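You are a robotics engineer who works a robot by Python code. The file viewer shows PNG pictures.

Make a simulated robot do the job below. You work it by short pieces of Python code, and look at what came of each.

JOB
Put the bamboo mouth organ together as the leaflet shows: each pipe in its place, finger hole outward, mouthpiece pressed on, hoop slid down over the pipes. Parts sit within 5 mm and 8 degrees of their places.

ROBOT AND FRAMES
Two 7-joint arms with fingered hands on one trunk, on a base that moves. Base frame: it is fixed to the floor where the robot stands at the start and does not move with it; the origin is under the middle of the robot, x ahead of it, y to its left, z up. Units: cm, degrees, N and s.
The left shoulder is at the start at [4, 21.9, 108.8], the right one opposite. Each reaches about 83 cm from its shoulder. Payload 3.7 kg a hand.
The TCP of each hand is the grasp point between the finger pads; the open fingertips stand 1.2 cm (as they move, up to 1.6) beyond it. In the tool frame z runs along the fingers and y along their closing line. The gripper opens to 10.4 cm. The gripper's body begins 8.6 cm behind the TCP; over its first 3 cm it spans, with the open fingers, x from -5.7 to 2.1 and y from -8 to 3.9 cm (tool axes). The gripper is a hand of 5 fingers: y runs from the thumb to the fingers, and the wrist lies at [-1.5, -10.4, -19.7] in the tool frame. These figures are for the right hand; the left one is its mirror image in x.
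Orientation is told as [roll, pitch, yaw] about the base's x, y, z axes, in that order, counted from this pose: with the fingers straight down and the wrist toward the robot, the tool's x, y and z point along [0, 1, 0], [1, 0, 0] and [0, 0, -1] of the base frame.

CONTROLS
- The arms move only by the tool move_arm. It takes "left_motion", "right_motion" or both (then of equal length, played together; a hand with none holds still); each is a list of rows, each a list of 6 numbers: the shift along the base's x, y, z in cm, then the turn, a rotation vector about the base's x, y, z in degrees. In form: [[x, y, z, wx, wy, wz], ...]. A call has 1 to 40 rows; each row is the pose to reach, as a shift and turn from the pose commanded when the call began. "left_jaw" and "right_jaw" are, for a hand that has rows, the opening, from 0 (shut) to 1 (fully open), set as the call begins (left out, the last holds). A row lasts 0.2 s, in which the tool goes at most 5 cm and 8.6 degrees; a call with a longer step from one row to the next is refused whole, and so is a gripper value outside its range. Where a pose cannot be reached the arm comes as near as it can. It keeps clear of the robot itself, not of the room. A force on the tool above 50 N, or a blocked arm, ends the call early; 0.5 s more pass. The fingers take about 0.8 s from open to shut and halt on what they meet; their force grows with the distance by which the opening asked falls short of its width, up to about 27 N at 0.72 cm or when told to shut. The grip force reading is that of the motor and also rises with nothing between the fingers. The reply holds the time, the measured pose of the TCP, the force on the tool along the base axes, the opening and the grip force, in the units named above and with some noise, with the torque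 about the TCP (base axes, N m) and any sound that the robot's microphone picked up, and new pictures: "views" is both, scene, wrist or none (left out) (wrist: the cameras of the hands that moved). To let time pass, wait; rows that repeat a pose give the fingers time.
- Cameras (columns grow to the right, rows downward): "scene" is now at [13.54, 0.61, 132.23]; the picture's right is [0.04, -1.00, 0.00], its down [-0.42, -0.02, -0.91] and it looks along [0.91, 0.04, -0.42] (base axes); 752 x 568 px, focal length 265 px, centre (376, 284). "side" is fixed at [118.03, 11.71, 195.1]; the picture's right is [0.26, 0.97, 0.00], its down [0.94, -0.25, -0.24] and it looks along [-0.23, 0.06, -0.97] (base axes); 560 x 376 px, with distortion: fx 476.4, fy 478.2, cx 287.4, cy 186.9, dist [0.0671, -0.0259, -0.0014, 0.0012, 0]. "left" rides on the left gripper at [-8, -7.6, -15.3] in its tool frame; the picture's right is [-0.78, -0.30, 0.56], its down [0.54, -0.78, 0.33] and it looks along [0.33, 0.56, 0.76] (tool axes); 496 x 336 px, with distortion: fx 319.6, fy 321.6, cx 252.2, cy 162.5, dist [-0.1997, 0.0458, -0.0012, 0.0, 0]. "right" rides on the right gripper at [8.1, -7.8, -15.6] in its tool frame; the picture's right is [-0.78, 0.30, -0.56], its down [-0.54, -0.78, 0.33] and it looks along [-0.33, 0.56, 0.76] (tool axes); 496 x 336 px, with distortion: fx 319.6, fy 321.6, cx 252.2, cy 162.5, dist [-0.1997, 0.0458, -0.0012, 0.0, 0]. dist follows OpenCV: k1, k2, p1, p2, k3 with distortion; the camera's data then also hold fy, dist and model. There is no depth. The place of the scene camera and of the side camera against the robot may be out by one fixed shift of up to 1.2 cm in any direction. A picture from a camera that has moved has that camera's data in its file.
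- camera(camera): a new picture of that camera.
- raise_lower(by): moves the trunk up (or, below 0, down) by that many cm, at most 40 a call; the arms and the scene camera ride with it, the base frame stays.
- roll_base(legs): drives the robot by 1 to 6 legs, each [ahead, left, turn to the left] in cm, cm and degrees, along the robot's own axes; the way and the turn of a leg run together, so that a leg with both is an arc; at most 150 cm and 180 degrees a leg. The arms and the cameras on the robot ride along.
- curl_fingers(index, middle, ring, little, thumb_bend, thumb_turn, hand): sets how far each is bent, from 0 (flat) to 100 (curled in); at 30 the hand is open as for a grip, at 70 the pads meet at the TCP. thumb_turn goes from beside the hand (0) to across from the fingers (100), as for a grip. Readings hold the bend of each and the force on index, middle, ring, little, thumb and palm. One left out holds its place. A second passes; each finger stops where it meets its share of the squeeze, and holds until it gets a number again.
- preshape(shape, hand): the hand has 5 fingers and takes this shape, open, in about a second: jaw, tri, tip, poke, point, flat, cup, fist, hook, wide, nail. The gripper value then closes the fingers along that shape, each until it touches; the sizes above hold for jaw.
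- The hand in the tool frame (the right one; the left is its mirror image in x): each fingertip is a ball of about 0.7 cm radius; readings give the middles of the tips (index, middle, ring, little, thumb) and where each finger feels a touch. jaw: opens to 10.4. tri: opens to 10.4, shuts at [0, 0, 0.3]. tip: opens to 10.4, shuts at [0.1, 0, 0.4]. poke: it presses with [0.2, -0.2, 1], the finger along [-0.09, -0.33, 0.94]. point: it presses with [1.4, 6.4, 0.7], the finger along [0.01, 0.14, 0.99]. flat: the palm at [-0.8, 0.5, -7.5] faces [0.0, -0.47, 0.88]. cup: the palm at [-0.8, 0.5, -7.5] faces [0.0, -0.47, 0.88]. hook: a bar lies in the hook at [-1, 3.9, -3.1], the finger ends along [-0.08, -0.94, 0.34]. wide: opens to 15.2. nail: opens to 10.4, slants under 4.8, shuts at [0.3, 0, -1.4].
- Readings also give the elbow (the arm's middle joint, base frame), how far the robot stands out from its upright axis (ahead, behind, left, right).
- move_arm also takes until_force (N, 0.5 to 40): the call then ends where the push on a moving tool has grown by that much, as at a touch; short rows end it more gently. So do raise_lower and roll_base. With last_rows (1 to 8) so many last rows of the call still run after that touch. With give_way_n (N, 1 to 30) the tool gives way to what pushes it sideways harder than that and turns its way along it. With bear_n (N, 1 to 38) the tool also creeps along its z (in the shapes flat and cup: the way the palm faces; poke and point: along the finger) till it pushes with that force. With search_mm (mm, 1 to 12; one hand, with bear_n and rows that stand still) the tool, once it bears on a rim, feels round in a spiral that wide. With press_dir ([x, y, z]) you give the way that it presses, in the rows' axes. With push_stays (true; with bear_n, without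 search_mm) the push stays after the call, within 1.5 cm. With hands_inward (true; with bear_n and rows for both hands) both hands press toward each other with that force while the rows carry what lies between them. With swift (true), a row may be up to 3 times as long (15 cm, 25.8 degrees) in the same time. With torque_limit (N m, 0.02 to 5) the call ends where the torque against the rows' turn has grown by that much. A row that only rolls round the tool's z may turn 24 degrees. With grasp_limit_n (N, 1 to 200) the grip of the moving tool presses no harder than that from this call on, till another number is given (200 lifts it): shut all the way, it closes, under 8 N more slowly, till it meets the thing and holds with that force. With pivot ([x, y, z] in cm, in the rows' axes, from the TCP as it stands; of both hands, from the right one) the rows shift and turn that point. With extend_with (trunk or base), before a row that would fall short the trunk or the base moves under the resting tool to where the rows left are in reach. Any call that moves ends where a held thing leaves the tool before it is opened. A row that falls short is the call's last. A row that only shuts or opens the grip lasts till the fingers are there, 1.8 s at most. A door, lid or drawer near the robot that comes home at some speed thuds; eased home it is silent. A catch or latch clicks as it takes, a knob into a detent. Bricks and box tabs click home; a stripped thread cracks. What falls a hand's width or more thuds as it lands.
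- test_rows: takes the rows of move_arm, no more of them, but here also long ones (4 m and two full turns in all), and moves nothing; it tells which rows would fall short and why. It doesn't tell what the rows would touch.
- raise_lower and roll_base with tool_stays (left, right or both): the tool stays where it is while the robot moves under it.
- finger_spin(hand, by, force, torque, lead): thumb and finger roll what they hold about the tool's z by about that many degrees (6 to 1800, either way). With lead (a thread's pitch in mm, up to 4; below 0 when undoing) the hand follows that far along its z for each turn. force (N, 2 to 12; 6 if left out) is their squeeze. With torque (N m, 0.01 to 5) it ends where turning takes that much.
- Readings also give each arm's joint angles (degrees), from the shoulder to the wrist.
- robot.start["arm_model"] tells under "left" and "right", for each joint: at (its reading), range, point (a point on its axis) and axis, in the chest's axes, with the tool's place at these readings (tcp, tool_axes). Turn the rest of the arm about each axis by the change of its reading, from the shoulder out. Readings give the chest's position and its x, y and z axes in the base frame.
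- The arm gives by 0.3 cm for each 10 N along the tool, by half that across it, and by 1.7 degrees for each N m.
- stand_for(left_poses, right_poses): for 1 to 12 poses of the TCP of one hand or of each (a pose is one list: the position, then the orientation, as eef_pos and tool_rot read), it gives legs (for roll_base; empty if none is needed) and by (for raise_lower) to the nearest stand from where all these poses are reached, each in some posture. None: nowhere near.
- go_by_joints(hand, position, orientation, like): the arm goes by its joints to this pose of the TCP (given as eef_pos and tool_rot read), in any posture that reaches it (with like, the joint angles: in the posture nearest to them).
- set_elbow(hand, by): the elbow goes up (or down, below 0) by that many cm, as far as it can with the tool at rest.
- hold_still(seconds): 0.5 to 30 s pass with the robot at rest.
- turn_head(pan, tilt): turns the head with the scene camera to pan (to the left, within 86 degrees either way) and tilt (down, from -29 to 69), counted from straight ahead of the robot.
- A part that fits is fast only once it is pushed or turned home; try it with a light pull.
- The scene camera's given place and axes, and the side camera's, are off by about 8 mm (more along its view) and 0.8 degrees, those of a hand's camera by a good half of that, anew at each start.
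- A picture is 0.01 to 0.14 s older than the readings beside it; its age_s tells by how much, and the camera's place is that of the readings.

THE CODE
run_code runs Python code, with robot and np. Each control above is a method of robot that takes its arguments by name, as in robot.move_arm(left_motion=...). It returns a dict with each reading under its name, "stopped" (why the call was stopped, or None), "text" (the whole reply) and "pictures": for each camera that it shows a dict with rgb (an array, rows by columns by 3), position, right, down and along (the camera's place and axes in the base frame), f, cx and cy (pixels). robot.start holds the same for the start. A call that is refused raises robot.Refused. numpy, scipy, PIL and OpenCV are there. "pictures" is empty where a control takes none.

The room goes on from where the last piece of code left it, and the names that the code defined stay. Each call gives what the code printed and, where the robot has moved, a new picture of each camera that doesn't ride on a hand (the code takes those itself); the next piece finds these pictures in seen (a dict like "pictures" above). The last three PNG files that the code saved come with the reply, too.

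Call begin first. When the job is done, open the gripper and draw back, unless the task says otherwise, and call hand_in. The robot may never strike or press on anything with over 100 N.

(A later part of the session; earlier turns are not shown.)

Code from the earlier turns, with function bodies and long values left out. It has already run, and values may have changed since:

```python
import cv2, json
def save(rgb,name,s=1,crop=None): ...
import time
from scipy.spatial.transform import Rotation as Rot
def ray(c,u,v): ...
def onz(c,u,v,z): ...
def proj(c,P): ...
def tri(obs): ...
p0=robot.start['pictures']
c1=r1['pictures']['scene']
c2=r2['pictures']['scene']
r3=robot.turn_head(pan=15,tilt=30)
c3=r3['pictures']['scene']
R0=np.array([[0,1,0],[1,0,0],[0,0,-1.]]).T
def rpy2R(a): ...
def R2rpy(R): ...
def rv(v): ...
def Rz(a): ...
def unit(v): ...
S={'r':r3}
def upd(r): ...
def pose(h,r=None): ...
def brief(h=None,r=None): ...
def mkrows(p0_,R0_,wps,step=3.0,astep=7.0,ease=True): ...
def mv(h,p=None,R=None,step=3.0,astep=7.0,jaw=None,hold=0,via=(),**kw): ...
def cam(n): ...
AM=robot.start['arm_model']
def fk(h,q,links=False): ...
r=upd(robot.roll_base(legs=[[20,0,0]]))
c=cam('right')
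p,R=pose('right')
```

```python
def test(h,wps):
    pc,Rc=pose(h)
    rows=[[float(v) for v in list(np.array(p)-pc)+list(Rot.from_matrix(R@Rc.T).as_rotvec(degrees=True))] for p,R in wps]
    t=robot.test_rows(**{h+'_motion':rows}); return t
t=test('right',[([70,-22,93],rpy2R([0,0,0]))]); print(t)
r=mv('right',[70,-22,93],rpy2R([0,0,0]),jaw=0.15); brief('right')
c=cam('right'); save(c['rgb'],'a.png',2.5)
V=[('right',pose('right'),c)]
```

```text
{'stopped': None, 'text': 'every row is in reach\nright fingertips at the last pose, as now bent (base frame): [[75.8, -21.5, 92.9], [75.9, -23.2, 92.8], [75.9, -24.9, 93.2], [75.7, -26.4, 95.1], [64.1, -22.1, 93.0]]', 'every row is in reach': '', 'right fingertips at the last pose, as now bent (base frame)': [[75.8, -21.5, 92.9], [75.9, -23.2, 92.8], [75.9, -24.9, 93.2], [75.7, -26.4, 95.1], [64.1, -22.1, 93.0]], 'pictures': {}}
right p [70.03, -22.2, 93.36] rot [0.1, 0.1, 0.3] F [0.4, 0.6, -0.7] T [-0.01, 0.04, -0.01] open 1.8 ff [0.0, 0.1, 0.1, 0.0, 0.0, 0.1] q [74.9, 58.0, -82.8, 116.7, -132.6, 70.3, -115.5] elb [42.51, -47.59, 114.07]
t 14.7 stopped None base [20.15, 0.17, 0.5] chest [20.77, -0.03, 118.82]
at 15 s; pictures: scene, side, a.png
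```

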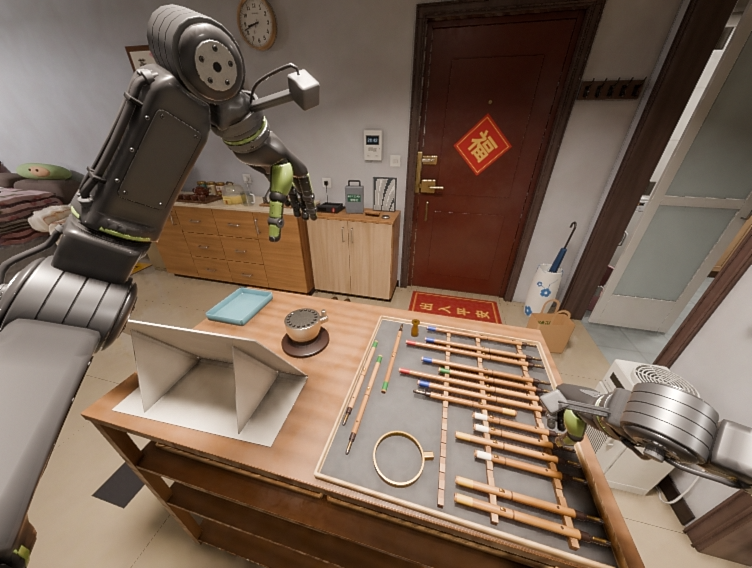

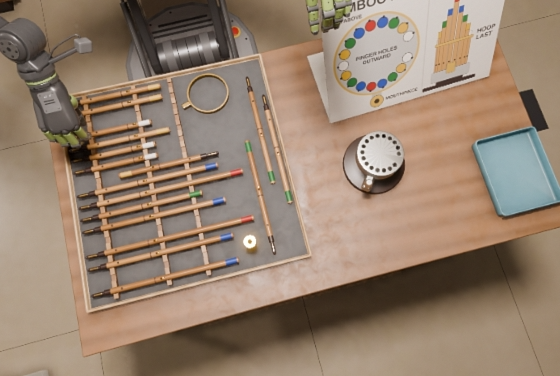

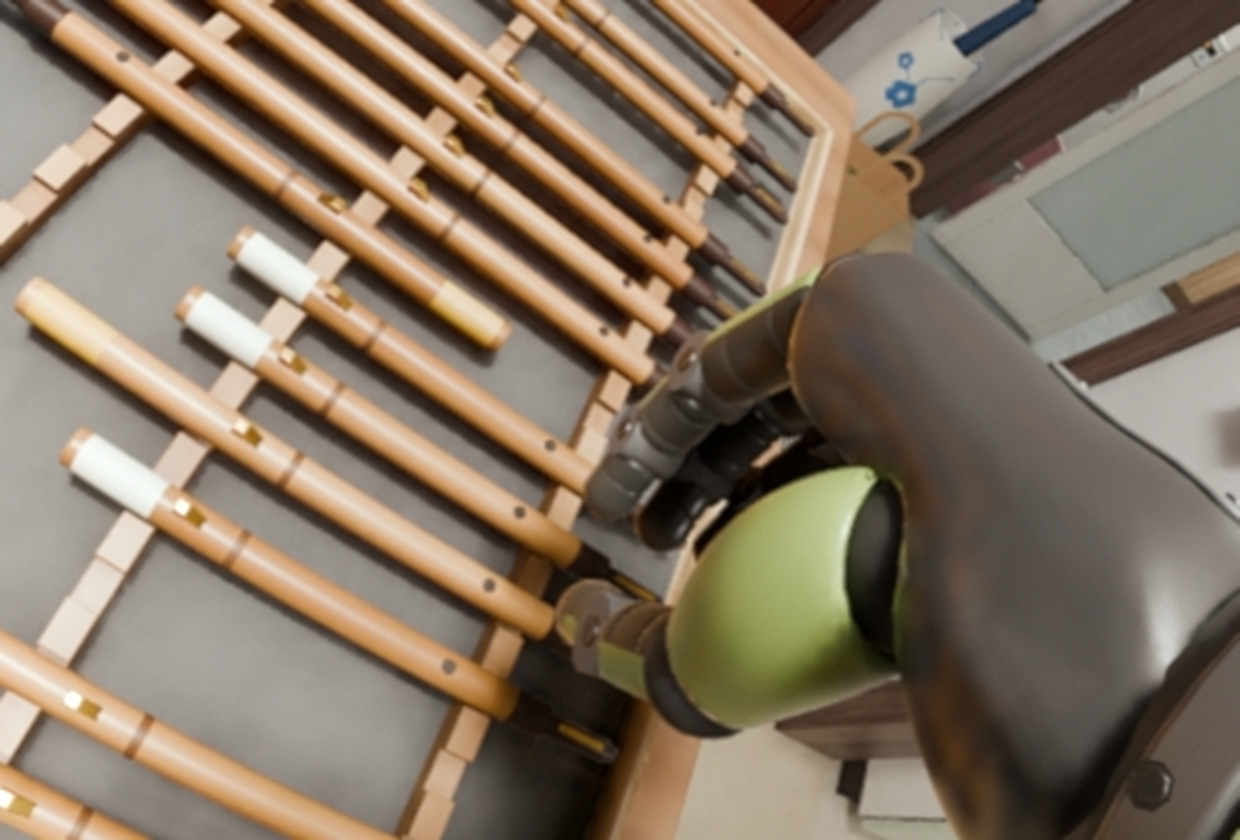

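```python
def snap(h,wait=0.5):
    r=upd(robot.hold_still(seconds=wait))
    r2=robot.camera(camera=h)
    c=r2['pictures'][h]
    c['tcp']=pose(h,r2 if h+'_eef_pos' in r2 else r)
    return c
V=[]
c=snap('right');V.append(c);brief('right')
for p,a in [([70,-16,93],[0,0,-35]),([66,-28,93],[0,0,40]),([72,-25,96],[-25,25,0]),([74,-24,93],[20,0,0])]:
    t=test('right',[(p,rpy2R(a))])['text'].split('\n')[0];print(t)
    if t.startswith('every'):
        mv('right',p,rpy2R(a)); c=snap('right');V.append(c);brief('right')
def mont(ims,name,cols=2,s=1.5):
    ims=[np.asarray(i) for i in ims]
    H=max(i.shape[0] for i in ims);W=max(i.shape[1] for i in ims)
    rows=(len(ims)+cols-1)//cols
    M=np.zeros((rows*H,cols*W,3),np.uint8)
    for k,i in enumerate(ims): M[k//cols*H:k//cols*H+i.shape[0],k%cols*W:k%cols*W+i.shape[1]]=i
    save(M,name,s)
mont([c['rgb'] for c in V[1:]],'a.png',2,1.6)
```

```text
right p [70.04, -22.2, 93.37] rot [0.1, 0.1, 0.3] F [0.4, 0.1, 0.7] T [-0.02, 0.04, 0.0] open 1.8 ff [0.0, 0.0, 0.0, 0.1, 0.0, 0.1] q [74.9, 58.0, -82.8, 116.7, -132.6, 70.3, -115.5] elb [42.51, -47.59, 114.07]
t 15.2 stopped None base [20.15, 0.17, 0.5] chest [20.76, -0.02, 118.82]
every row is in reach
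right p [70.09, -15.91, 92.69] rot [-0.1, 0.0, -35.3] F [-0.3, 0.2, -0.2] T [0.0, -0.01, -0.01] open 1.8 ff [0.0, 0.0, 0.0, 0.1, 0.1, 0.1] q [76.4, 36.1, -85.0, 110.5, -137.0, 102.3, -74.9] elb [50.4, -38.79, 112.61]
t 18.0 stopped None base [20.15, 0.17, 0.5] chest [20.45, 0.2, 118.62]
right hand would fall short: row 1 (row 1: joint 7 at its end (1 is at the shoulder); short by 0.7 cm and 5.0 degrees; another posture of the arm reaches the last pose; with extend_with the robot looks for a place from which the rows are in reach)
every row is in reach
right p [71.88, -24.93, 96.03] rot [-24.9, 24.8, 0.0] F [0.2, 0.6, -0.2] T [-0.02, -0.02, 0.0] open 1.8 ff [0.1, 0.0, 0.1, 0.0, 0.0, 0.0] q [87.5, 38.6, -88.5, 90.9, -115.7, 96.7, -141.9] elb [50.46, -39.86, 117.67]
t 20.6 stopped None base [20.15, 0.17, 0.5] chest [20.47, 0.17, 118.62]
every row is in reach
right p [73.94, -24.17, 93.03] rot [20.0, 0.1, 0.0] F [-0.3, 0.1, 0.6] T [0.02, 0.0, 0.02] open 1.8 ff [0.0, 0.0, 0.0, 0.0, 0.0, 0.0] q [67.8, 63.3, -75.3, 103.4, -114.2, 47.5, -128.4] elb [39.62, -49.28, 113.12]
t 23.3 stopped None base [20.15, 0.17, 0.5] chest [20.61, -0.0, 118.61]
at 23 s; pictures: scene, side, a.png
```

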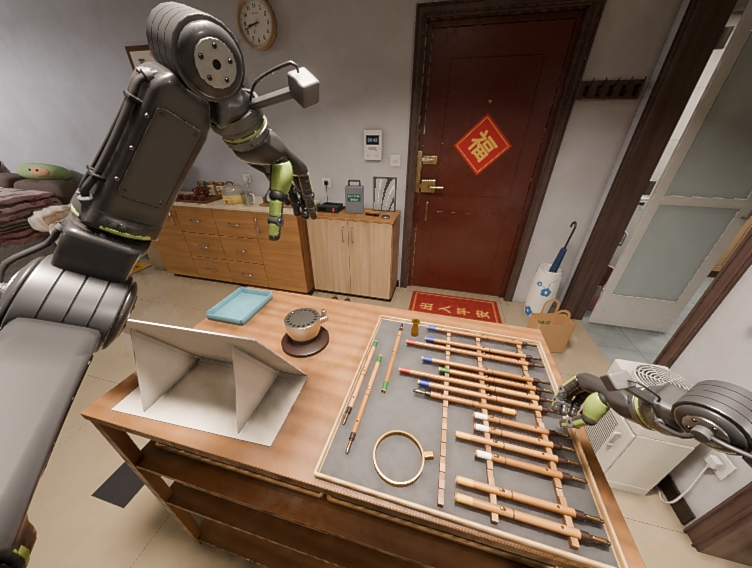

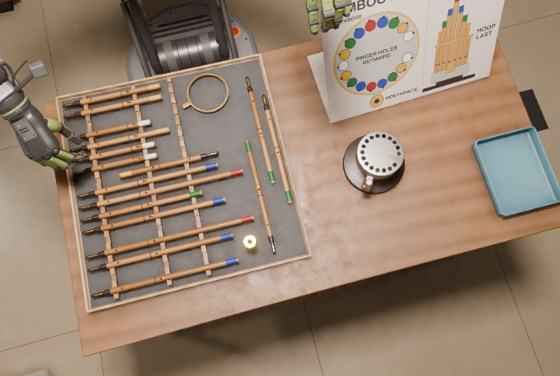

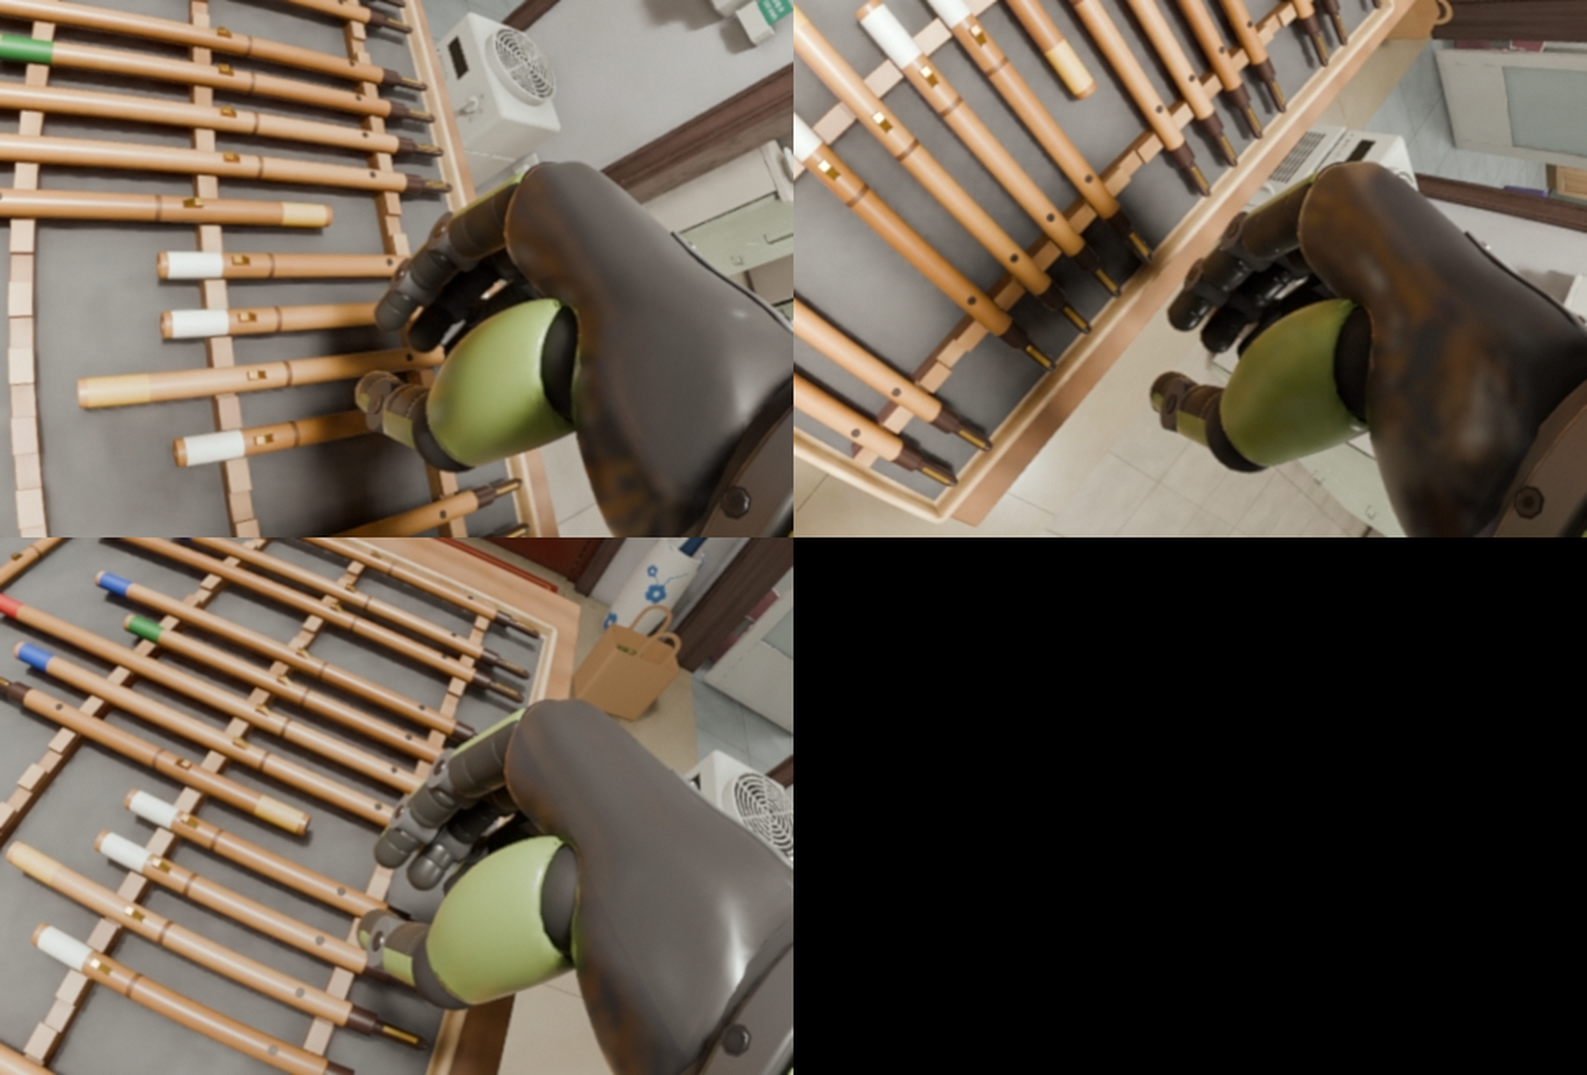

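```python
from scipy.optimize import least_squares
from scipy import ndimage as ndi
CAL={'right':np.zeros(6),'left':np.zeros(6),'scene':np.zeros(6),'side':np.zeros(6)}
def corr(c,x):
    Rc=np.stack([c['right'],c['down'],c['along']],1)
    U,_,Vt=np.linalg.svd(Rc);Rc=U@Vt
    Rn=Rc@rv(x[3:6]); d=dict(c)
    d['position']=np.array(c['position'])+Rc@x[:3]; d['right'],d['down'],d['along']=Rn.T
    return d
def dot(c,u,v,rad=3.0,srch=3,ch=0):
    g=c['rgb'][...,ch].astype(float)
    H,W=g.shape
    if not(8<u<W-8 and 8<v<H-8): return None
    sg=max(0.8,rad/1.6)
    L=ndi.gaussian_laplace(g,sg)*sg*sg
    u0,v0=int(round(u)),int(round(v))
    sub=L[max(0,v0-srch):v0+srch+1,max(0,u0-srch):u0+srch+1]
    j,i=np.unravel_index(np.argmax(sub),sub.shape); j+=max(0,v0-srch);i+=max(0,u0-srch)
    if not(1<i<W-2 and 1<j<H-2): return None
    gx=(L[j,i+1]-L[j,i-1])/2;gy=(L[j+1,i]-L[j-1,i])/2
    Hm=np.array([[L[j,i+1]-2*L[j,i]+L[j,i-1],(L[j+1,i+1]-L[j+1,i-1]-L[j-1,i+1]+L[j-1,i-1])/4],[0,L[j+1,i]-2*L[j,i]+L[j-1,i]]]);Hm[1,0]=Hm[0,1]
    if np.linalg.det(Hm)<=0: return None
    d=-np.linalg.solve(Hm,[gx,gy])
    if np.abs(d).max()>1: return None
    ev=np.linalg.eigvalsh(-Hm)
    return i+d[0],j+d[1],L[j,i],ev[0]/ev[1]
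ob={0:(2.5,0,0,{'W1':(449,666),'Y3':(489,586),'W2':(519,512),'W3':(550,446),'Y4':(122,57),'B1':(606,332),'R1':(627,283),'G1':(650,238),'B2':(668,202)}),
1:(1.6,0,0,{'W3':(390,260),'Y3':(410,358),'Y2':(444,515),'B1':(373,177),'R1':(366,134),'G1':(357,99),'B2':(352,67)}),
2:(1.6,793.6,0,{'W1':(972,300),'Y3':(1015,258),'W2':(1050,218),'W3':(1089,178),'B1':(1159,109),'R1':(1190,80),'G1':(1220,53),'B2':(1245,28),'Y2':(898,394),'Y1':(855,433)}),
3:(1.6,0,537.6,{'W1':(272,1050),'Y3':(300,992),'W2':(319,940),'W3':(341,891),'Y4':(58,707),'B1':(382,807),'R1':(396,770),'G1':(409,737),'B2':(424,710)})}
OBS=[]
for k,(s,ox,oy,d) in ob.items():
    for n,(u,v) in d.items():
        q=dot(V[k],(u-ox)/s,(v-oy)/s,2.2,2)
        if q: OBS.append((V[k],n,q[0],q[1]))
def ba(OBS,x0=None,prior=(0.3,0.5),sig=0.4,verbose=True):
    names=sorted({o[1] for o in OBS if sum(p[1]==o[1] for p in OBS)>1})
    O=[o for o in OBS if o[1] in names]
    x0=np.zeros(6) if x0 is None else x0
    P0=np.array([tri([(corr(c,x0),u,v) for c,m,u,v in O if m==n])[0] for n in names])
    cams={id(o[0]):o[0] for o in O}
    def f(z):
        P=z[6:].reshape(-1,3);cc={k:corr(c,z[:6]) for k,c in cams.items()}
        e=[(proj(cc[id(c)],P[names.index(n)])[0]-[u,v])/sig for c,n,u,v in O]
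        return np.concatenate(e+[z[:3]/prior[0],z[3:6]/prior[1]])
    s=least_squares(f,np.concatenate([x0,P0.ravel()]),loss='soft_l1')
    e=s.fun[:-6].reshape(-1,2)*sig
    cov=np.linalg.inv(s.jac.T@s.jac)
    if verbose: print('x',s.x[:6],'sd',np.sqrt(np.diag(cov))[:6],'rms',np.sqrt((e**2).mean()),'n',len(O))
    return s.x[:6],dict(zip(names,s.x[6:].reshape(-1,3))),e,O
x,P,e,O=ba(OBS)
for n in P: print(n,P[n])
print(e.T)
```

```text
x [ 0.12 -0.03 -0.29 -0.16 -0.09 -0.16] sd [0.17 0.17 0.2  0.31 0.3  0.33] rms 0.5456040111462905 n 31
B1 [ 81.95 -22.36  84.89]
B2 [ 90.85 -22.65  84.7 ]
G1 [ 87.93 -22.63  84.64]
R1 [ 85.   -22.54  84.67]
W1 [ 67.44 -22.22  84.62]
W2 [ 73.3  -22.34  84.66]
W3 [ 76.24 -22.4   84.69]
Y2 [ 61.53 -22.54  84.57]
Y3 [ 70.51 -22.43  84.68]
Y4 [79.67 -1.77 84.38]
[[ 0.73  1.58  0.95  1.33 -0.03  0.72  0.91  0.58 -0.08 -0.12 -0.19  0.08 -0.07 -0.09 -0.15 -1.49 -0.29 -0.68 -0.08 -0.21  0.05  0.18 -0.13  0.02
  -0.04 -0.02 -0.09 -0.03 -0.23 -0.09 -0.42]
 [ 0.77  0.56  0.86  0.81  0.31  0.04  0.78  0.8   0.37  0.11 -0.42  0.19  0.15  0.03 -0.22 -0.09 -0.05 -0.14 -0.24 -0.51 -0.3   0.05  0.37 -1.16
  -0.87 -0.64 -0.7  -0.39 -0.14  0.06 -0.04]]
at 23 s; pictures: none, as the robot has not moved
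```

```python
t0=time.time()
for i in range(4):
    r=robot.camera(camera='right'); c=r['pictures']['right']
    print(c['position'],np.round(np.array(c['along'])*1000,1),np.round(np.array(c['right'])*1000,1),r.get('right_eef_pos'),r.get('right_tool_rot'),r.get('t'))
print(time.time()-t0, list(r.keys()))
t0=time.time()
for i in range(4):
    r=upd(robot.hold_still(seconds=0.5)); print(r['right_eef_pos'],r['right_tool_rot'],r['t'])
print(time.time()-t0)
def ortho(c,o,ex,ey,w,h,res=20):
    o=np.array(o,float);ex=np.array(ex,float);ey=np.array(ey,float)
    a,b=np.meshgrid(np.arange(int(w*res))/res,np.arange(int(h*res))/res)
    Pw=o+a[...,None]*ex+b[...,None]*ey
    uv=proj(c,Pw.reshape(-1,3)).astype(np.float32)
    X=(Pw.reshape(-1,3)-c['position']); zz=X@c['along']; rr=np.linalg.norm(X,axis=1)
    uv[zz<0.45*rr]=-100
    uv=uv.reshape(a.shape+(2,))
    return cv2.remap(np.ascontiguousarray(c['rgb']),uv[...,0],uv[...,1],cv2.INTER_CUBIC)
def grid(im,res,step=1,col=(0,255,255)):
    im=im.copy()
    for k in np.arange(0,im.shape[1]/res,step):
        for j in np.arange(0,im.shape[0]/res,step):
            cv2.circle(im,(int(round(k*res)),int(round(j*res))),1 if (round(k/step)%5 or round(j/step)%5) else 3,col,-1)
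    return im
im=ortho(corr(V[2],x),[80,-5,84],[0,-1,0],[-1,0,0],27,22,50)
save(grid(im,50),'a.png')
```

```text
[ 66.13 -22.01 110.51] [ 554.9  -54.7 -830.1] [ 296.7 -919.2  259. ] None None None
[ 66.13 -22.01 110.51] [ 554.9  -54.7 -830.1] [ 296.7 -919.2  259. ] None None None
[ 66.13 -22.01 110.51] [ 554.9  -54.7 -830.1] [ 296.7 -919.2  259. ] None None None
[ 66.13 -22.01 110.51] [ 554.9  -54.7 -830.1] [ 296.7 -919.2  259. ] None None None
3.6089351177215576 ['stopped', 'text', 'taken', 'pictures']
[73.91, -24.13, 93.01] [19.9, 0.1, 0.0] 23.8
[73.91, -24.13, 93.01] [20.0, 0.0, 0.1] 24.3
[73.91, -24.13, 93.01] [19.9, 0.0, 0.0] 24.8
[73.92, -24.14, 93.01] [19.9, 0.0, 0.0] 25.3
2.1308281421661377
at 25 s; pictures: scene, side, a.png
```

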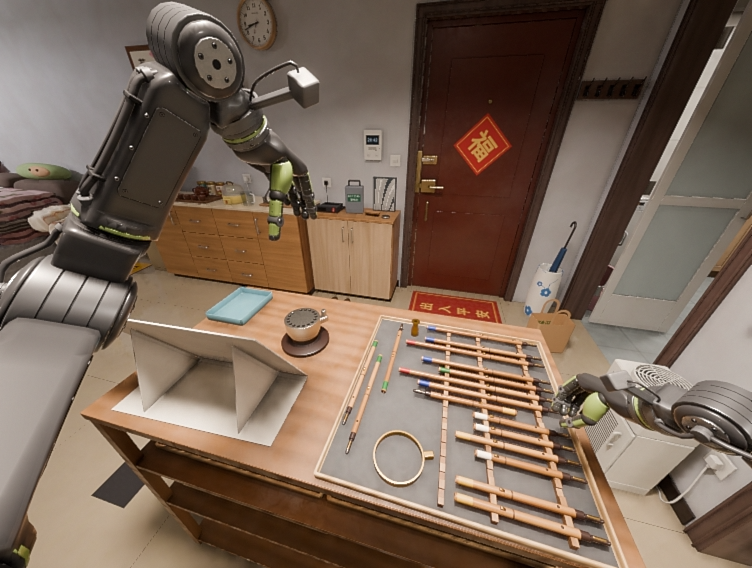

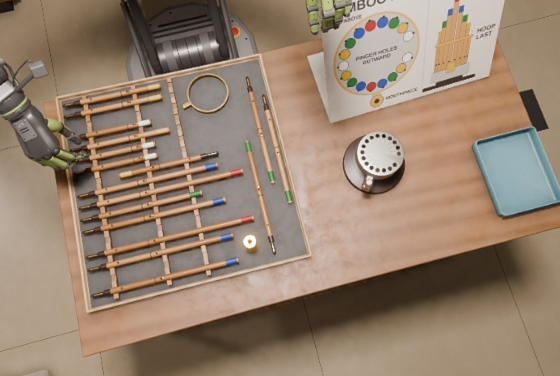

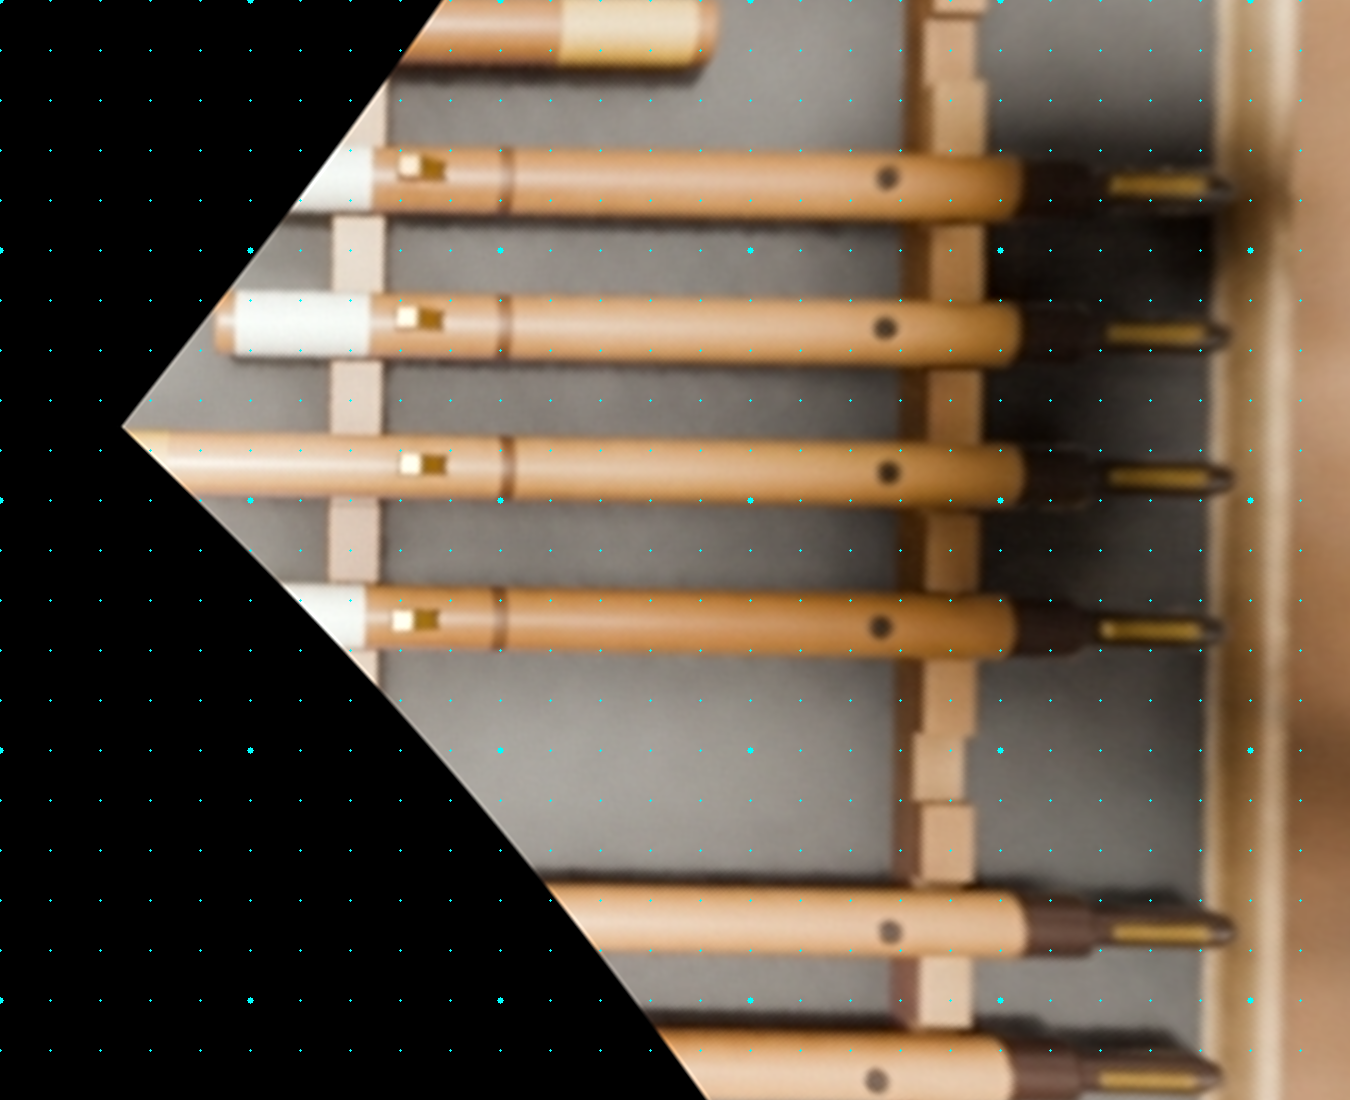

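```python
CAL['right']=x.copy()
def rodr(a,th):
    K=np.array([[0,-a[2],a[1]],[a[2],0,-a[0]],[-a[1],a[0],0]]);return np.eye(3)+np.sin(th)*K+(1-np.cos(th))*K@K
MD={h:dict(ax=[unit(a) for a in AM[h]['axis']],pt=np.array(AM[h]['point']),at=np.array(AM[h]['at']),tcp=np.array(AM[h]['tcp']),Rt=np.array(AM[h]['tool_axes']).T,rng=np.array(AM[h]['range'])) for h in AM}
def fk(h,q,links=False):
    m=MD[h];R=np.eye(3);t=np.zeros(3);pts=[];axs=[]
    dq=np.radians(np.array(q)-m['at'])
    for i in range(7):
        a=m['ax'][i];pt=m['pt'][i]
        pts.append(R@pt+t);axs.append(R@a)
        Ri=rodr(a,dq[i]);t=t+R@(pt-Ri@pt);R=R@Ri
    p=R@m['tcp']+t;Rt=R@m['Rt']
    return (p,Rt,np.array(pts),np.array(axs)) if links else (p,Rt)
def logR(R):
    return cv2.Rodrigues(R)[0].ravel()
def ik(h,p,R,q0,it=60,center=0.15,margin=2):
    m=MD[h];lo=m['rng'][:,0]+margin;hi=m['rng'][:,1]-margin;q=np.clip(np.array(q0,float),lo,hi)
    mid=(lo+hi)/2;half=(hi-lo)/2
    for k in range(it):
        pc,Rc,pts,axs=fk(h,q,True)
        e=np.concatenate([(p-pc)/20,logR(R@Rc.T)])
        J=np.concatenate([np.cross(axs,pc-pts).T/20,axs.T])
        free=np.ones(7)
        for _ in range(2):
            Jf=J*free
            Ji=Jf.T@np.linalg.inv(Jf@Jf.T+1e-3*np.eye(6))
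            u=(q-mid)/half
            g=-center*u**5*free if k<it-12 else np.zeros(7)
            d=Ji@e+(np.eye(7)-Ji@Jf)@g
            blk=((q<=lo+1e-6)&(d<0))|((q>=hi-1e-6)&(d>0))
            if not blk.any():break
            free[blk]=0
        d*=min(1,0.4/ (np.abs(d).max()+1e-9))
        q=np.clip(q+np.degrees(d),lo,hi)
        if np.abs(d).max()<2e-4:break
    pc,Rc=fk(h,q)
    err=np.linalg.norm(p-pc)+np.degrees(np.linalg.norm(logR(R@Rc.T)))*0.3
    mg=np.minimum(q-m['rng'][:,0],m['rng'][:,1]-q).min()
    return q,err,mg
rng=np.random.default_rng(0)
def ikall(h,p,R,n=10):
    m=MD[h];out=[]
    for i in range(n):
        q0=np.array([80,40,-60,90,0,0,0.])+rng.uniform(-1,1,7)*[40,30,70,30,150,100,150]
        q,e,mg=ik(h,np.array(p,float),R,q0)
        if e<0.15: out.append((mg,q))
    out.sort(key=lambda z:-z[0]); res=[]
    for mg,q in out:
        if all(np.abs(q-r_[1]).max()>60 for r_ in res): res.append((mg,q))
    return res
t0=time.time()
for z in (-14,3):
  for yaw in range(-120,181,30):
    res=ikall('right',[54,-15,z],rpy2R([0,0,yaw]))
    print(z,yaw,[(round(mg),np.round(q).astype(int).tolist()) for mg,q in res[:3]])
print(time.time()-t0)
```

```text
-14 -120 [(2, [110, 2, -126, 50, -65, 113, -24])]
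-14 -90 [(11, [114, 9, -121, 71, -81, 104, -40]), (10, [113, 10, -119, 71, 97, -105, 141])]
-14 -60 [(20, [116, 19, -117, 88, -95, 95, -57]), (17, [112, 20, -111, 88, 81, -98, 123])]
-14 -30 [(31, [113, 30, -110, 100, -108, 84, -80]), (25, [107, 32, -102, 100, 67, -90, 98]), (2, [48, -21, -1, 100, -41, -113, 14])]
-14 0 [(40, [102, 42, -95, 104, 66, -74, 67]), (40, [108, 41, -103, 104, -112, 70, -111])]
-14 30 [(44, [85, 46, -73, 100, 74, -70, 25]), (20, [105, 46, -100, 100, -96, 55, -152]), (6, [-53, 141, 49, 100, 99, -37, 27])]
-14 60 [(53, [93, 45, -85, 88, 104, -62, -19]), (19, [114, 43, -116, 88, -56, 48, 153])]
-14 90 [(44, [102, 37, -101, 70, -47, 71, 117]), (31, [85, 36, -70, 70, 111, -84, -55]), (2, [119, -21, 135, 70, 82, 93, 54])]
-14 120 [(21, [100, 25, -101, 50, -42, 94, 86]), (14, [91, 25, -78, 50, 120, -101, -88])]
-14 150 [(2, [103, 7, -127, 26, -26, 113, 49]), (2, [102, 8, -124, 27, 151, -113, -130])]
-14 180 []
3 -120 []
3 -90 [(2, [131, 1, -129, 52, -68, 113, -60]), (2, [131, 1, -129, 52, 112, -113, 120])]
3 -60 [(12, [132, 14, -116, 73, -83, 103, -75]), (10, [131, 15, -113, 73, 95, -105, 105])]
3 -30 [(23, [130, 26, -106, 85, -92, 92, -97]), (21, [128, 26, -104, 85, 87, -94, 83])]
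3 0 [(32, [123, 36, -95, 90, -93, 83, -126]), (31, [121, 36, -92, 90, 85, -84, 54])]
3 30 [(34, [110, 39, -78, 85, 92, -81, 19]), (11, [111, 39, -78, 85, -87, 81, -161])]
3 60 [(32, [108, 37, -75, 72, 109, -83, -18]), (19, [127, 36, -110, 72, -46, 69, 153]), (2, [-50, 145, 64, 72, -42, 67, 150])]
3 90 [(25, [118, 28, -100, 52, -39, 90, 120]), (15, [105, 27, -69, 52, 117, -100, -52])]
3 120 []
3 150 []
3 180 []
5.6688055992126465
at 25 s; pictures: none, as the robot has not moved
```

```python
r=mv('right',[66,-14,122],rpy2R([0,0,0]),via=[([72,-22,100],rpy2R([5,0,0]))]); brief('right')
r=upd(robot.turn_head(pan=60,tilt=45))
r=upd(robot.roll_base(legs=[[-10,0,0],[0,125,0]])); brief(); print(r['stands out'])
r=upd(robot.turn_head(pan=-10,tilt=45))
```

```text
right p [65.8, -13.79, 122.08] rot [-0.3, 0.2, -0.3] F [0.8, 0.9, 0.7] T [-0.02, -0.01, -0.01] open 1.8 ff [0.0, 0.0, 0.0, 0.1, 0.0, 0.0] q [112.2, 39.8, -71.3, 108.2, -98.3, 102.5, -114.2] elb [47.79, -40.58, 129.02]
t 28.2 stopped None base [20.15, 0.17, 0.5] chest [20.53, 0.12, 118.82]
left p [64.61, 152.74, 127.36] rot [-0.1, 0.0, -1.2] F [0.0, 0.2, 0.3] T [0.01, -0.01, 0.0] open 10.36 ff [0.0, 0.0, 0.1, 0.0, 0.1, 0.0] q [98.9, 39.4, -44.2, 84.5, 64.1, -112.7, 31.1] elb [41.12, 167.28, 124.31]
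right p [56.6, 111.73, 122.03] rot [-0.3, 0.2, -1.5] F [0.2, -0.2, -0.4] T [0.0, -0.01, 0.01] open 1.8 ff [0.0, 0.0, 0.1, 0.1, 0.0, 0.0] q [112.1, 40.0, -71.2, 108.2, -98.3, 102.5, -114.4] elb [38.08, 85.31, 129.0]
t 37.3 stopped None base [11.52, 126.6, -1.1] chest [11.7, 126.96, 118.74]
[60.4, 32.6, 49.0, 47.7]
at 39 s; pictures: scene, side
```

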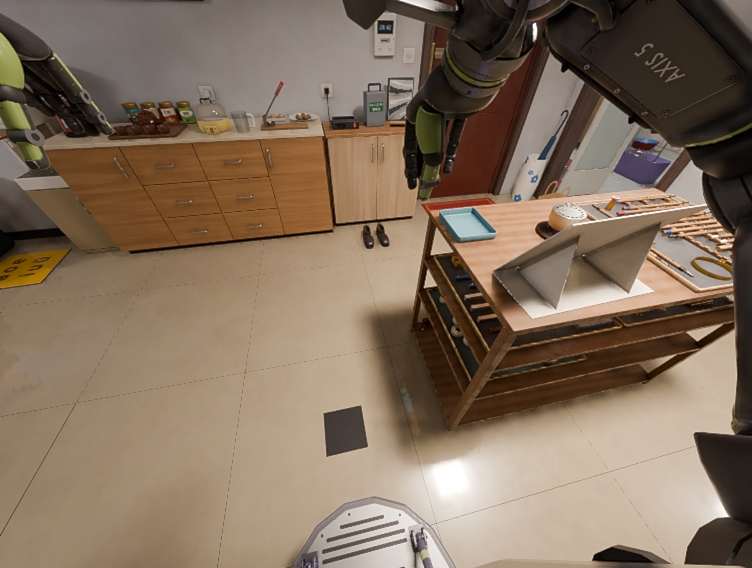

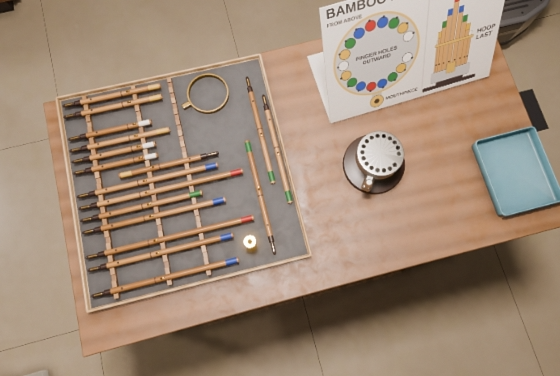

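```python
c=S['r']['pictures']['scene']
print('shoes',onz(c,369,248,0),onz(c,387,246,0),'table',onz(c,413,330,0),onz(c,450,430,0), onz(c,421,204,82),onz(c,513,333,82))
def chestT(r=None):
    r=r or S['r']; A=np.array(r['chest axes']).T; U,_,Vt=np.linalg.svd(A); return np.array(r['chest position']),U@Vt
def tochest(p,R):
    o,A=chestT(); return A.T@(np.array(p)-o),A.T@R
def fromchest(p,R):
    o,A=chestT(); return o+A@np.array(p),A@R
pc,Rc=np.array([46,-18,0.]),rpy2R([0,0,10])
q,e,mg=ik('right',pc,Rc,[115,38,-85,100,85,-84,45]);print(q,e,mg)
p,R=fromchest(pc,Rc)
r=upd(robot.go_by_joints(hand='right',position=p.tolist(),orientation=R2rpy(R).tolist(),like=q.tolist())); brief('right')
```

```text
shoes [202.66  95.74   0.  ] [202.47  80.05   0.  ] table [114.37  83.21   0.  ] [55.77 82.47  0.  ] [122.7  85.6  82. ] [54.68 83.15 82.  ]
[117.09  51.39 -84.72 111.35  86.83 -85.05  51.51] 0.0009778386366194735 29.94896021208457
right p [57.4, 107.85, 118.7] rot [0.0, 0.1, 9.0] F [0.3, -0.4, -0.5] T [0.01, 0.0, -0.01] open 1.8 ff [0.0, 0.1, 0.0, 0.0, 0.1, 0.0] q [113.7, 51.5, -80.5, 111.8, 85.4, -87.1, 51.2] elb [33.84, 80.86, 127.97]
t 46.5 stopped None base [11.52, 126.56, -1.1] chest [11.58, 126.58, 118.96]
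at 47 s; pictures: scene, side
```

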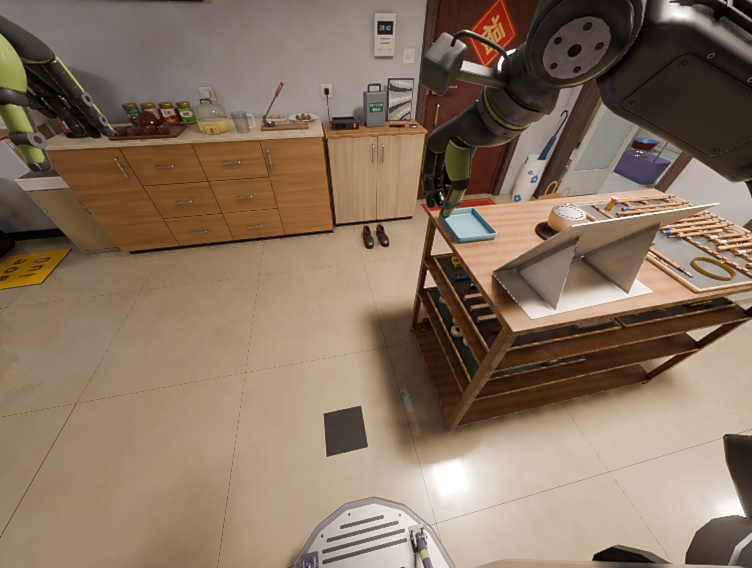

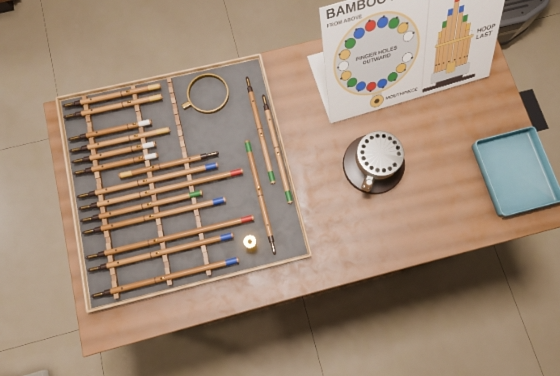

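```python
def basepose(r=None):
    r=r or S['r']; o,A=chestT(r); b=r['robot x, y, heading']; return np.array([b[0],b[1],b[2]])
def drive(x,y,hd,**kw):
    b=basepose(); d=Rz(-b[2])@np.array([x-b[0],y-b[1],0]); dt=(hd-b[2]+180)%360-180
    legs=[]
    if np.linalg.norm(d)>0.4: legs.append([float(d[0]),float(d[1]),0])
    if abs(dt)>0.5: legs.append([0,0,float(dt)])
    if not legs: return S['r']
    r=upd(robot.roll_base(legs=legs,**kw))
    if r['stopped']:print('STOPPED',r['stopped'])
    return r
drive(100,138,0); drive(156,140,-90); print(basepose())
r=upd(robot.turn_head(pan=0,tilt=55))
```

```text
[156.73 139.98 -89.3 ]
at 62 s; pictures: scene, side
```

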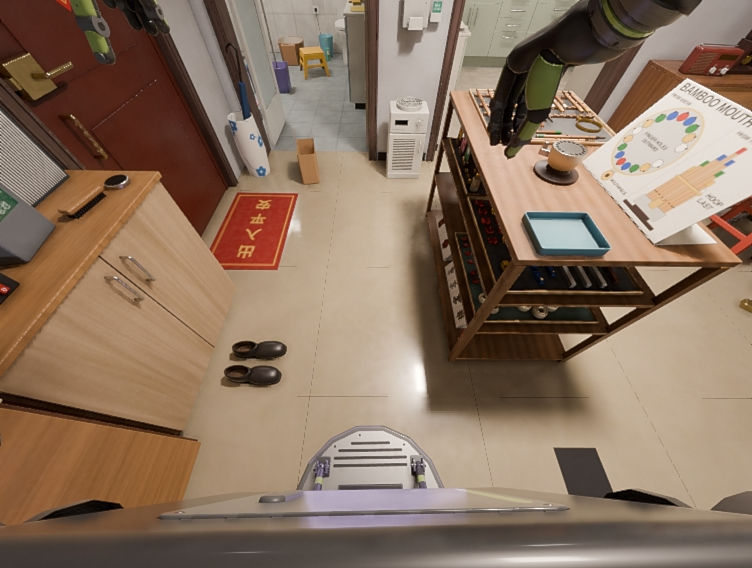

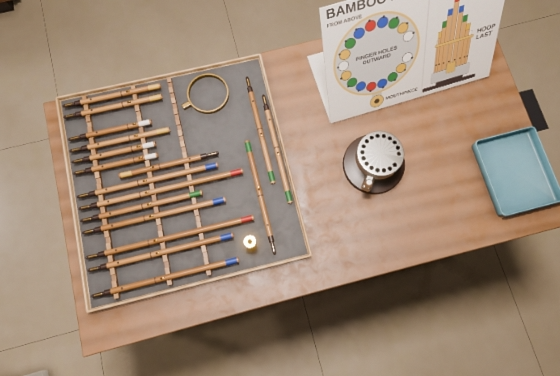

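```python
drive(157,30,-90); drive(157,30,180); print(basepose())
r=upd(robot.turn_head(pan=0,tilt=45)); c=r['pictures']['scene']
save(c['rgb'],'a.png',2); brief()
```

```text
[157.05  29.76 179.3 ]
left p [103.73, 3.73, 127.3] rot [-0.2, 0.1, 179.3] F [0.6, 0.1, 1.0] T [0.03, -0.01, 0.0] open 10.36 ff [0.1, 0.0, 0.0, 0.0, 0.0, 0.1] q [98.2, 39.5, -43.7, 84.9, 63.8, -112.8, 31.0] elb [127.41, -10.84, 124.27]
right p [110.66, 48.67, 118.65] rot [-0.2, 0.0, -170.5] F [-0.6, 0.5, -0.4] T [-0.01, 0.02, -0.02] open 1.8 ff [0.1, 0.1, 0.0, 0.0, 0.0, 0.0] q [113.8, 51.4, -80.4, 111.8, 85.5, -87.2, 51.3] elb [134.1, 75.8, 127.97]
t 74.9 stopped None base [157.05, 29.76, 179.3] chest [156.53, 30.11, 119.01]
at 75 s; pictures: scene, side, a.png
```

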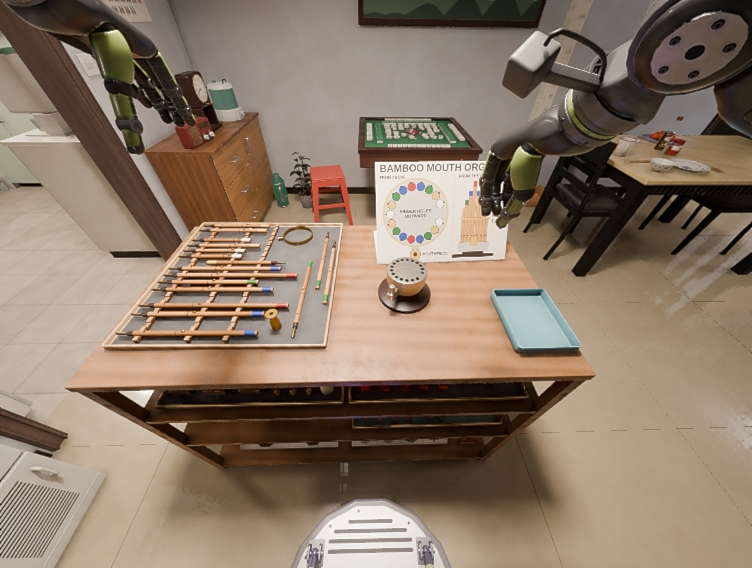

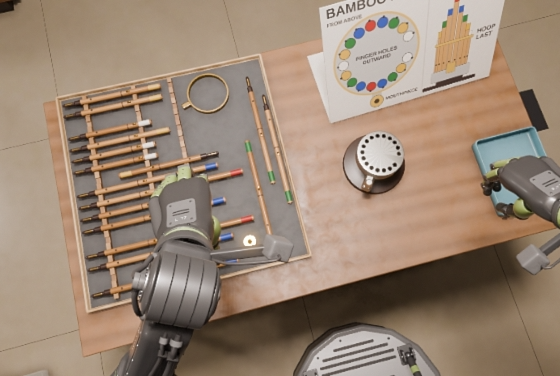

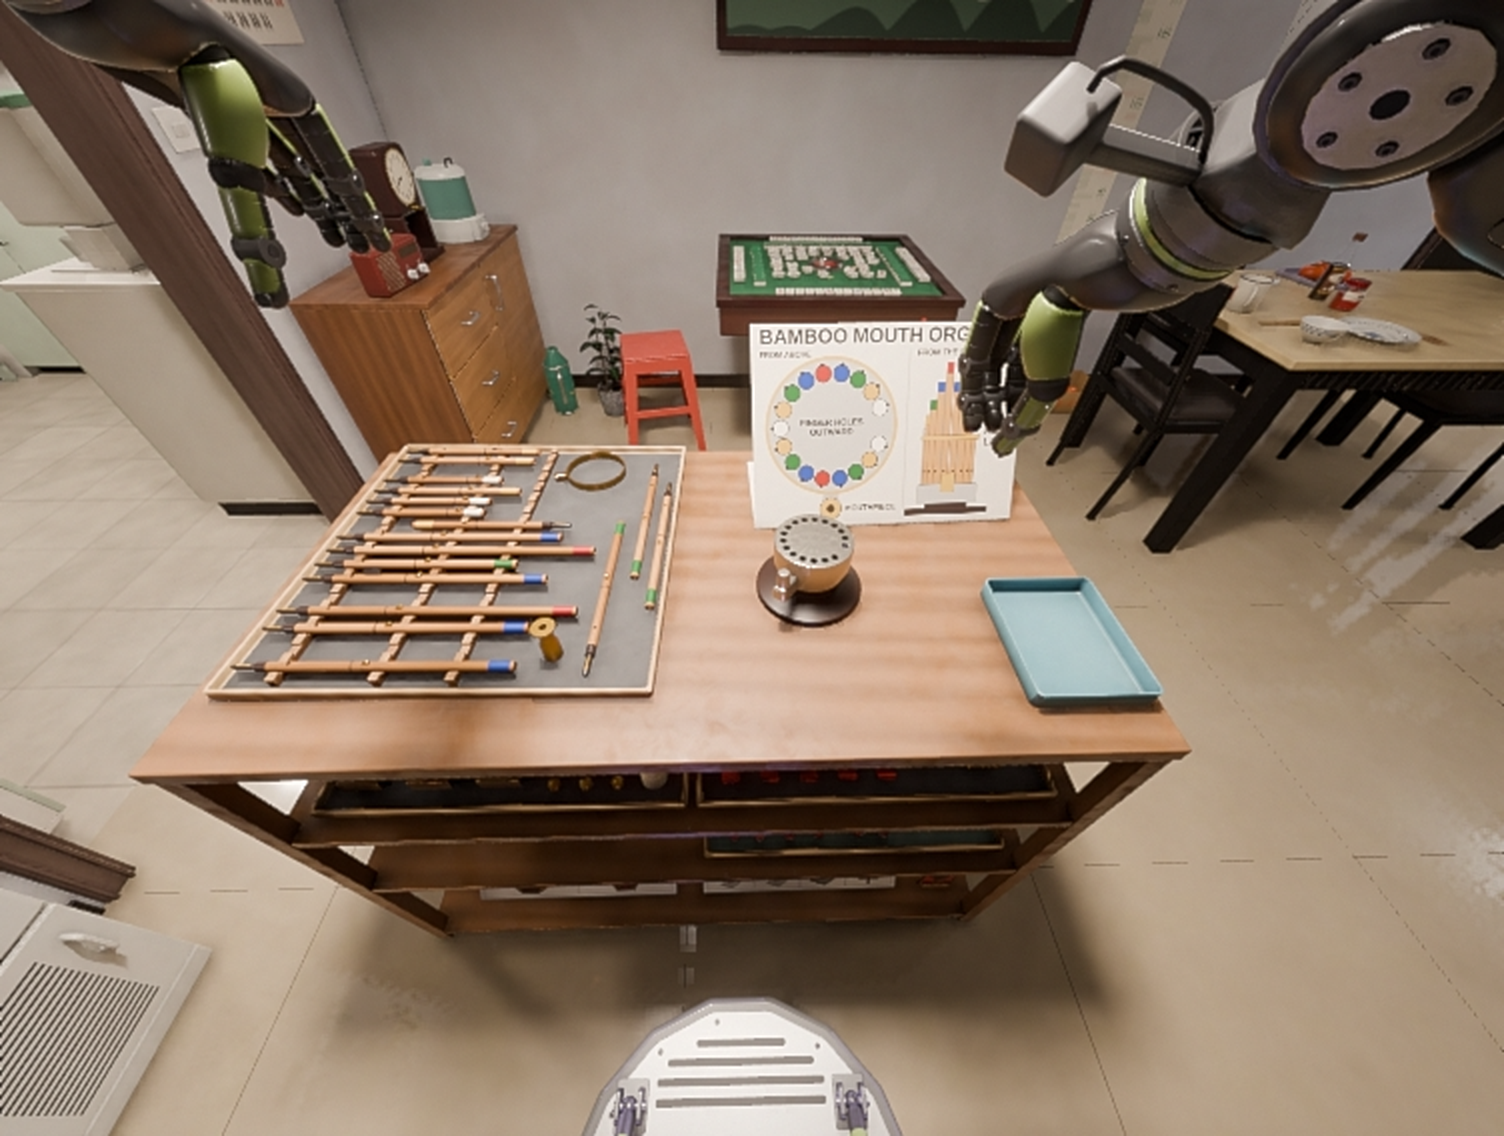

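```python
sd=seen['side']
print('edge',onz(c,132/2,776/2,82),onz(c,1190/2,750/2,82),'legs',onz(c,452/2,937/2,0),onz(c,965/2,920/2,0))
print('shelf',[onz(c,700/2,922/2,z) for z in (5,10,15)])
print('nose',tri([(c,742/2,998/2),(sd,353,324)]))
print('tray',onz(c,208/2,692/2,83),onz(c,655/2,688/2,83))
print('chest',tri([(c,814/2,541/2),(sd,381,153)]))
cs=c
save(ortho(c,[100,30,82],[0,1,0],[1,0,0],10,10),'x.png')
import os; os.remove('x.png')
```

```text
edge [119.46 -36.73  82.  ] [117.89  79.8   82.  ] legs [119.63 -34.86   0.  ] [117.85  77.87   0.  ]
shelf [array([118.5 ,  19.44,   5.  ]), array([119.48,  19.84,  10.  ]), array([120.46,  20.24,  15.  ])]
nose (array([131.25,  30.53,  19.63]), [np.float64(2.4378724888229004), np.float64(2.4378724888228915)])
tray [109.67 -34.72  83.  ] [109.77  18.92  83.  ]
chest (array([90.82, 40.38, 89.94]), [np.float64(1.0433767498725095), np.float64(1.0433767498725142)])
at 75 s; pictures: none, as the robot has not moved
```

```python
drive(147,22,180); print(basepose())
mv('right',[90,60,108],rpy2R([0,0,180]),via=[([98,58,118],rpy2R([0,0,185]))]); brief('right')
c=snap('right'); save(c['rgb'],'a.png',2.5); VL=[c]
```

```text
[ 146.91   22.2  -179.5 ]
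right p [89.94, 60.24, 107.96] rot [0.1, -0.3, -179.9] F [0.2, -0.4, -0.7] T [0.0, 0.02, 0.01] open 1.8 ff [0.0, 0.0, 0.0, 0.0, 0.1, 0.0] q [98.3, 64.8, -85.4, 89.5, 77.3, -68.2, 26.7] elb [127.64, 72.05, 121.44]
t 80.1 stopped None base [146.91, 22.2, -179.5] chest [146.53, 22.44, 119.15]
at 81 s; pictures: scene, side, a.png
```

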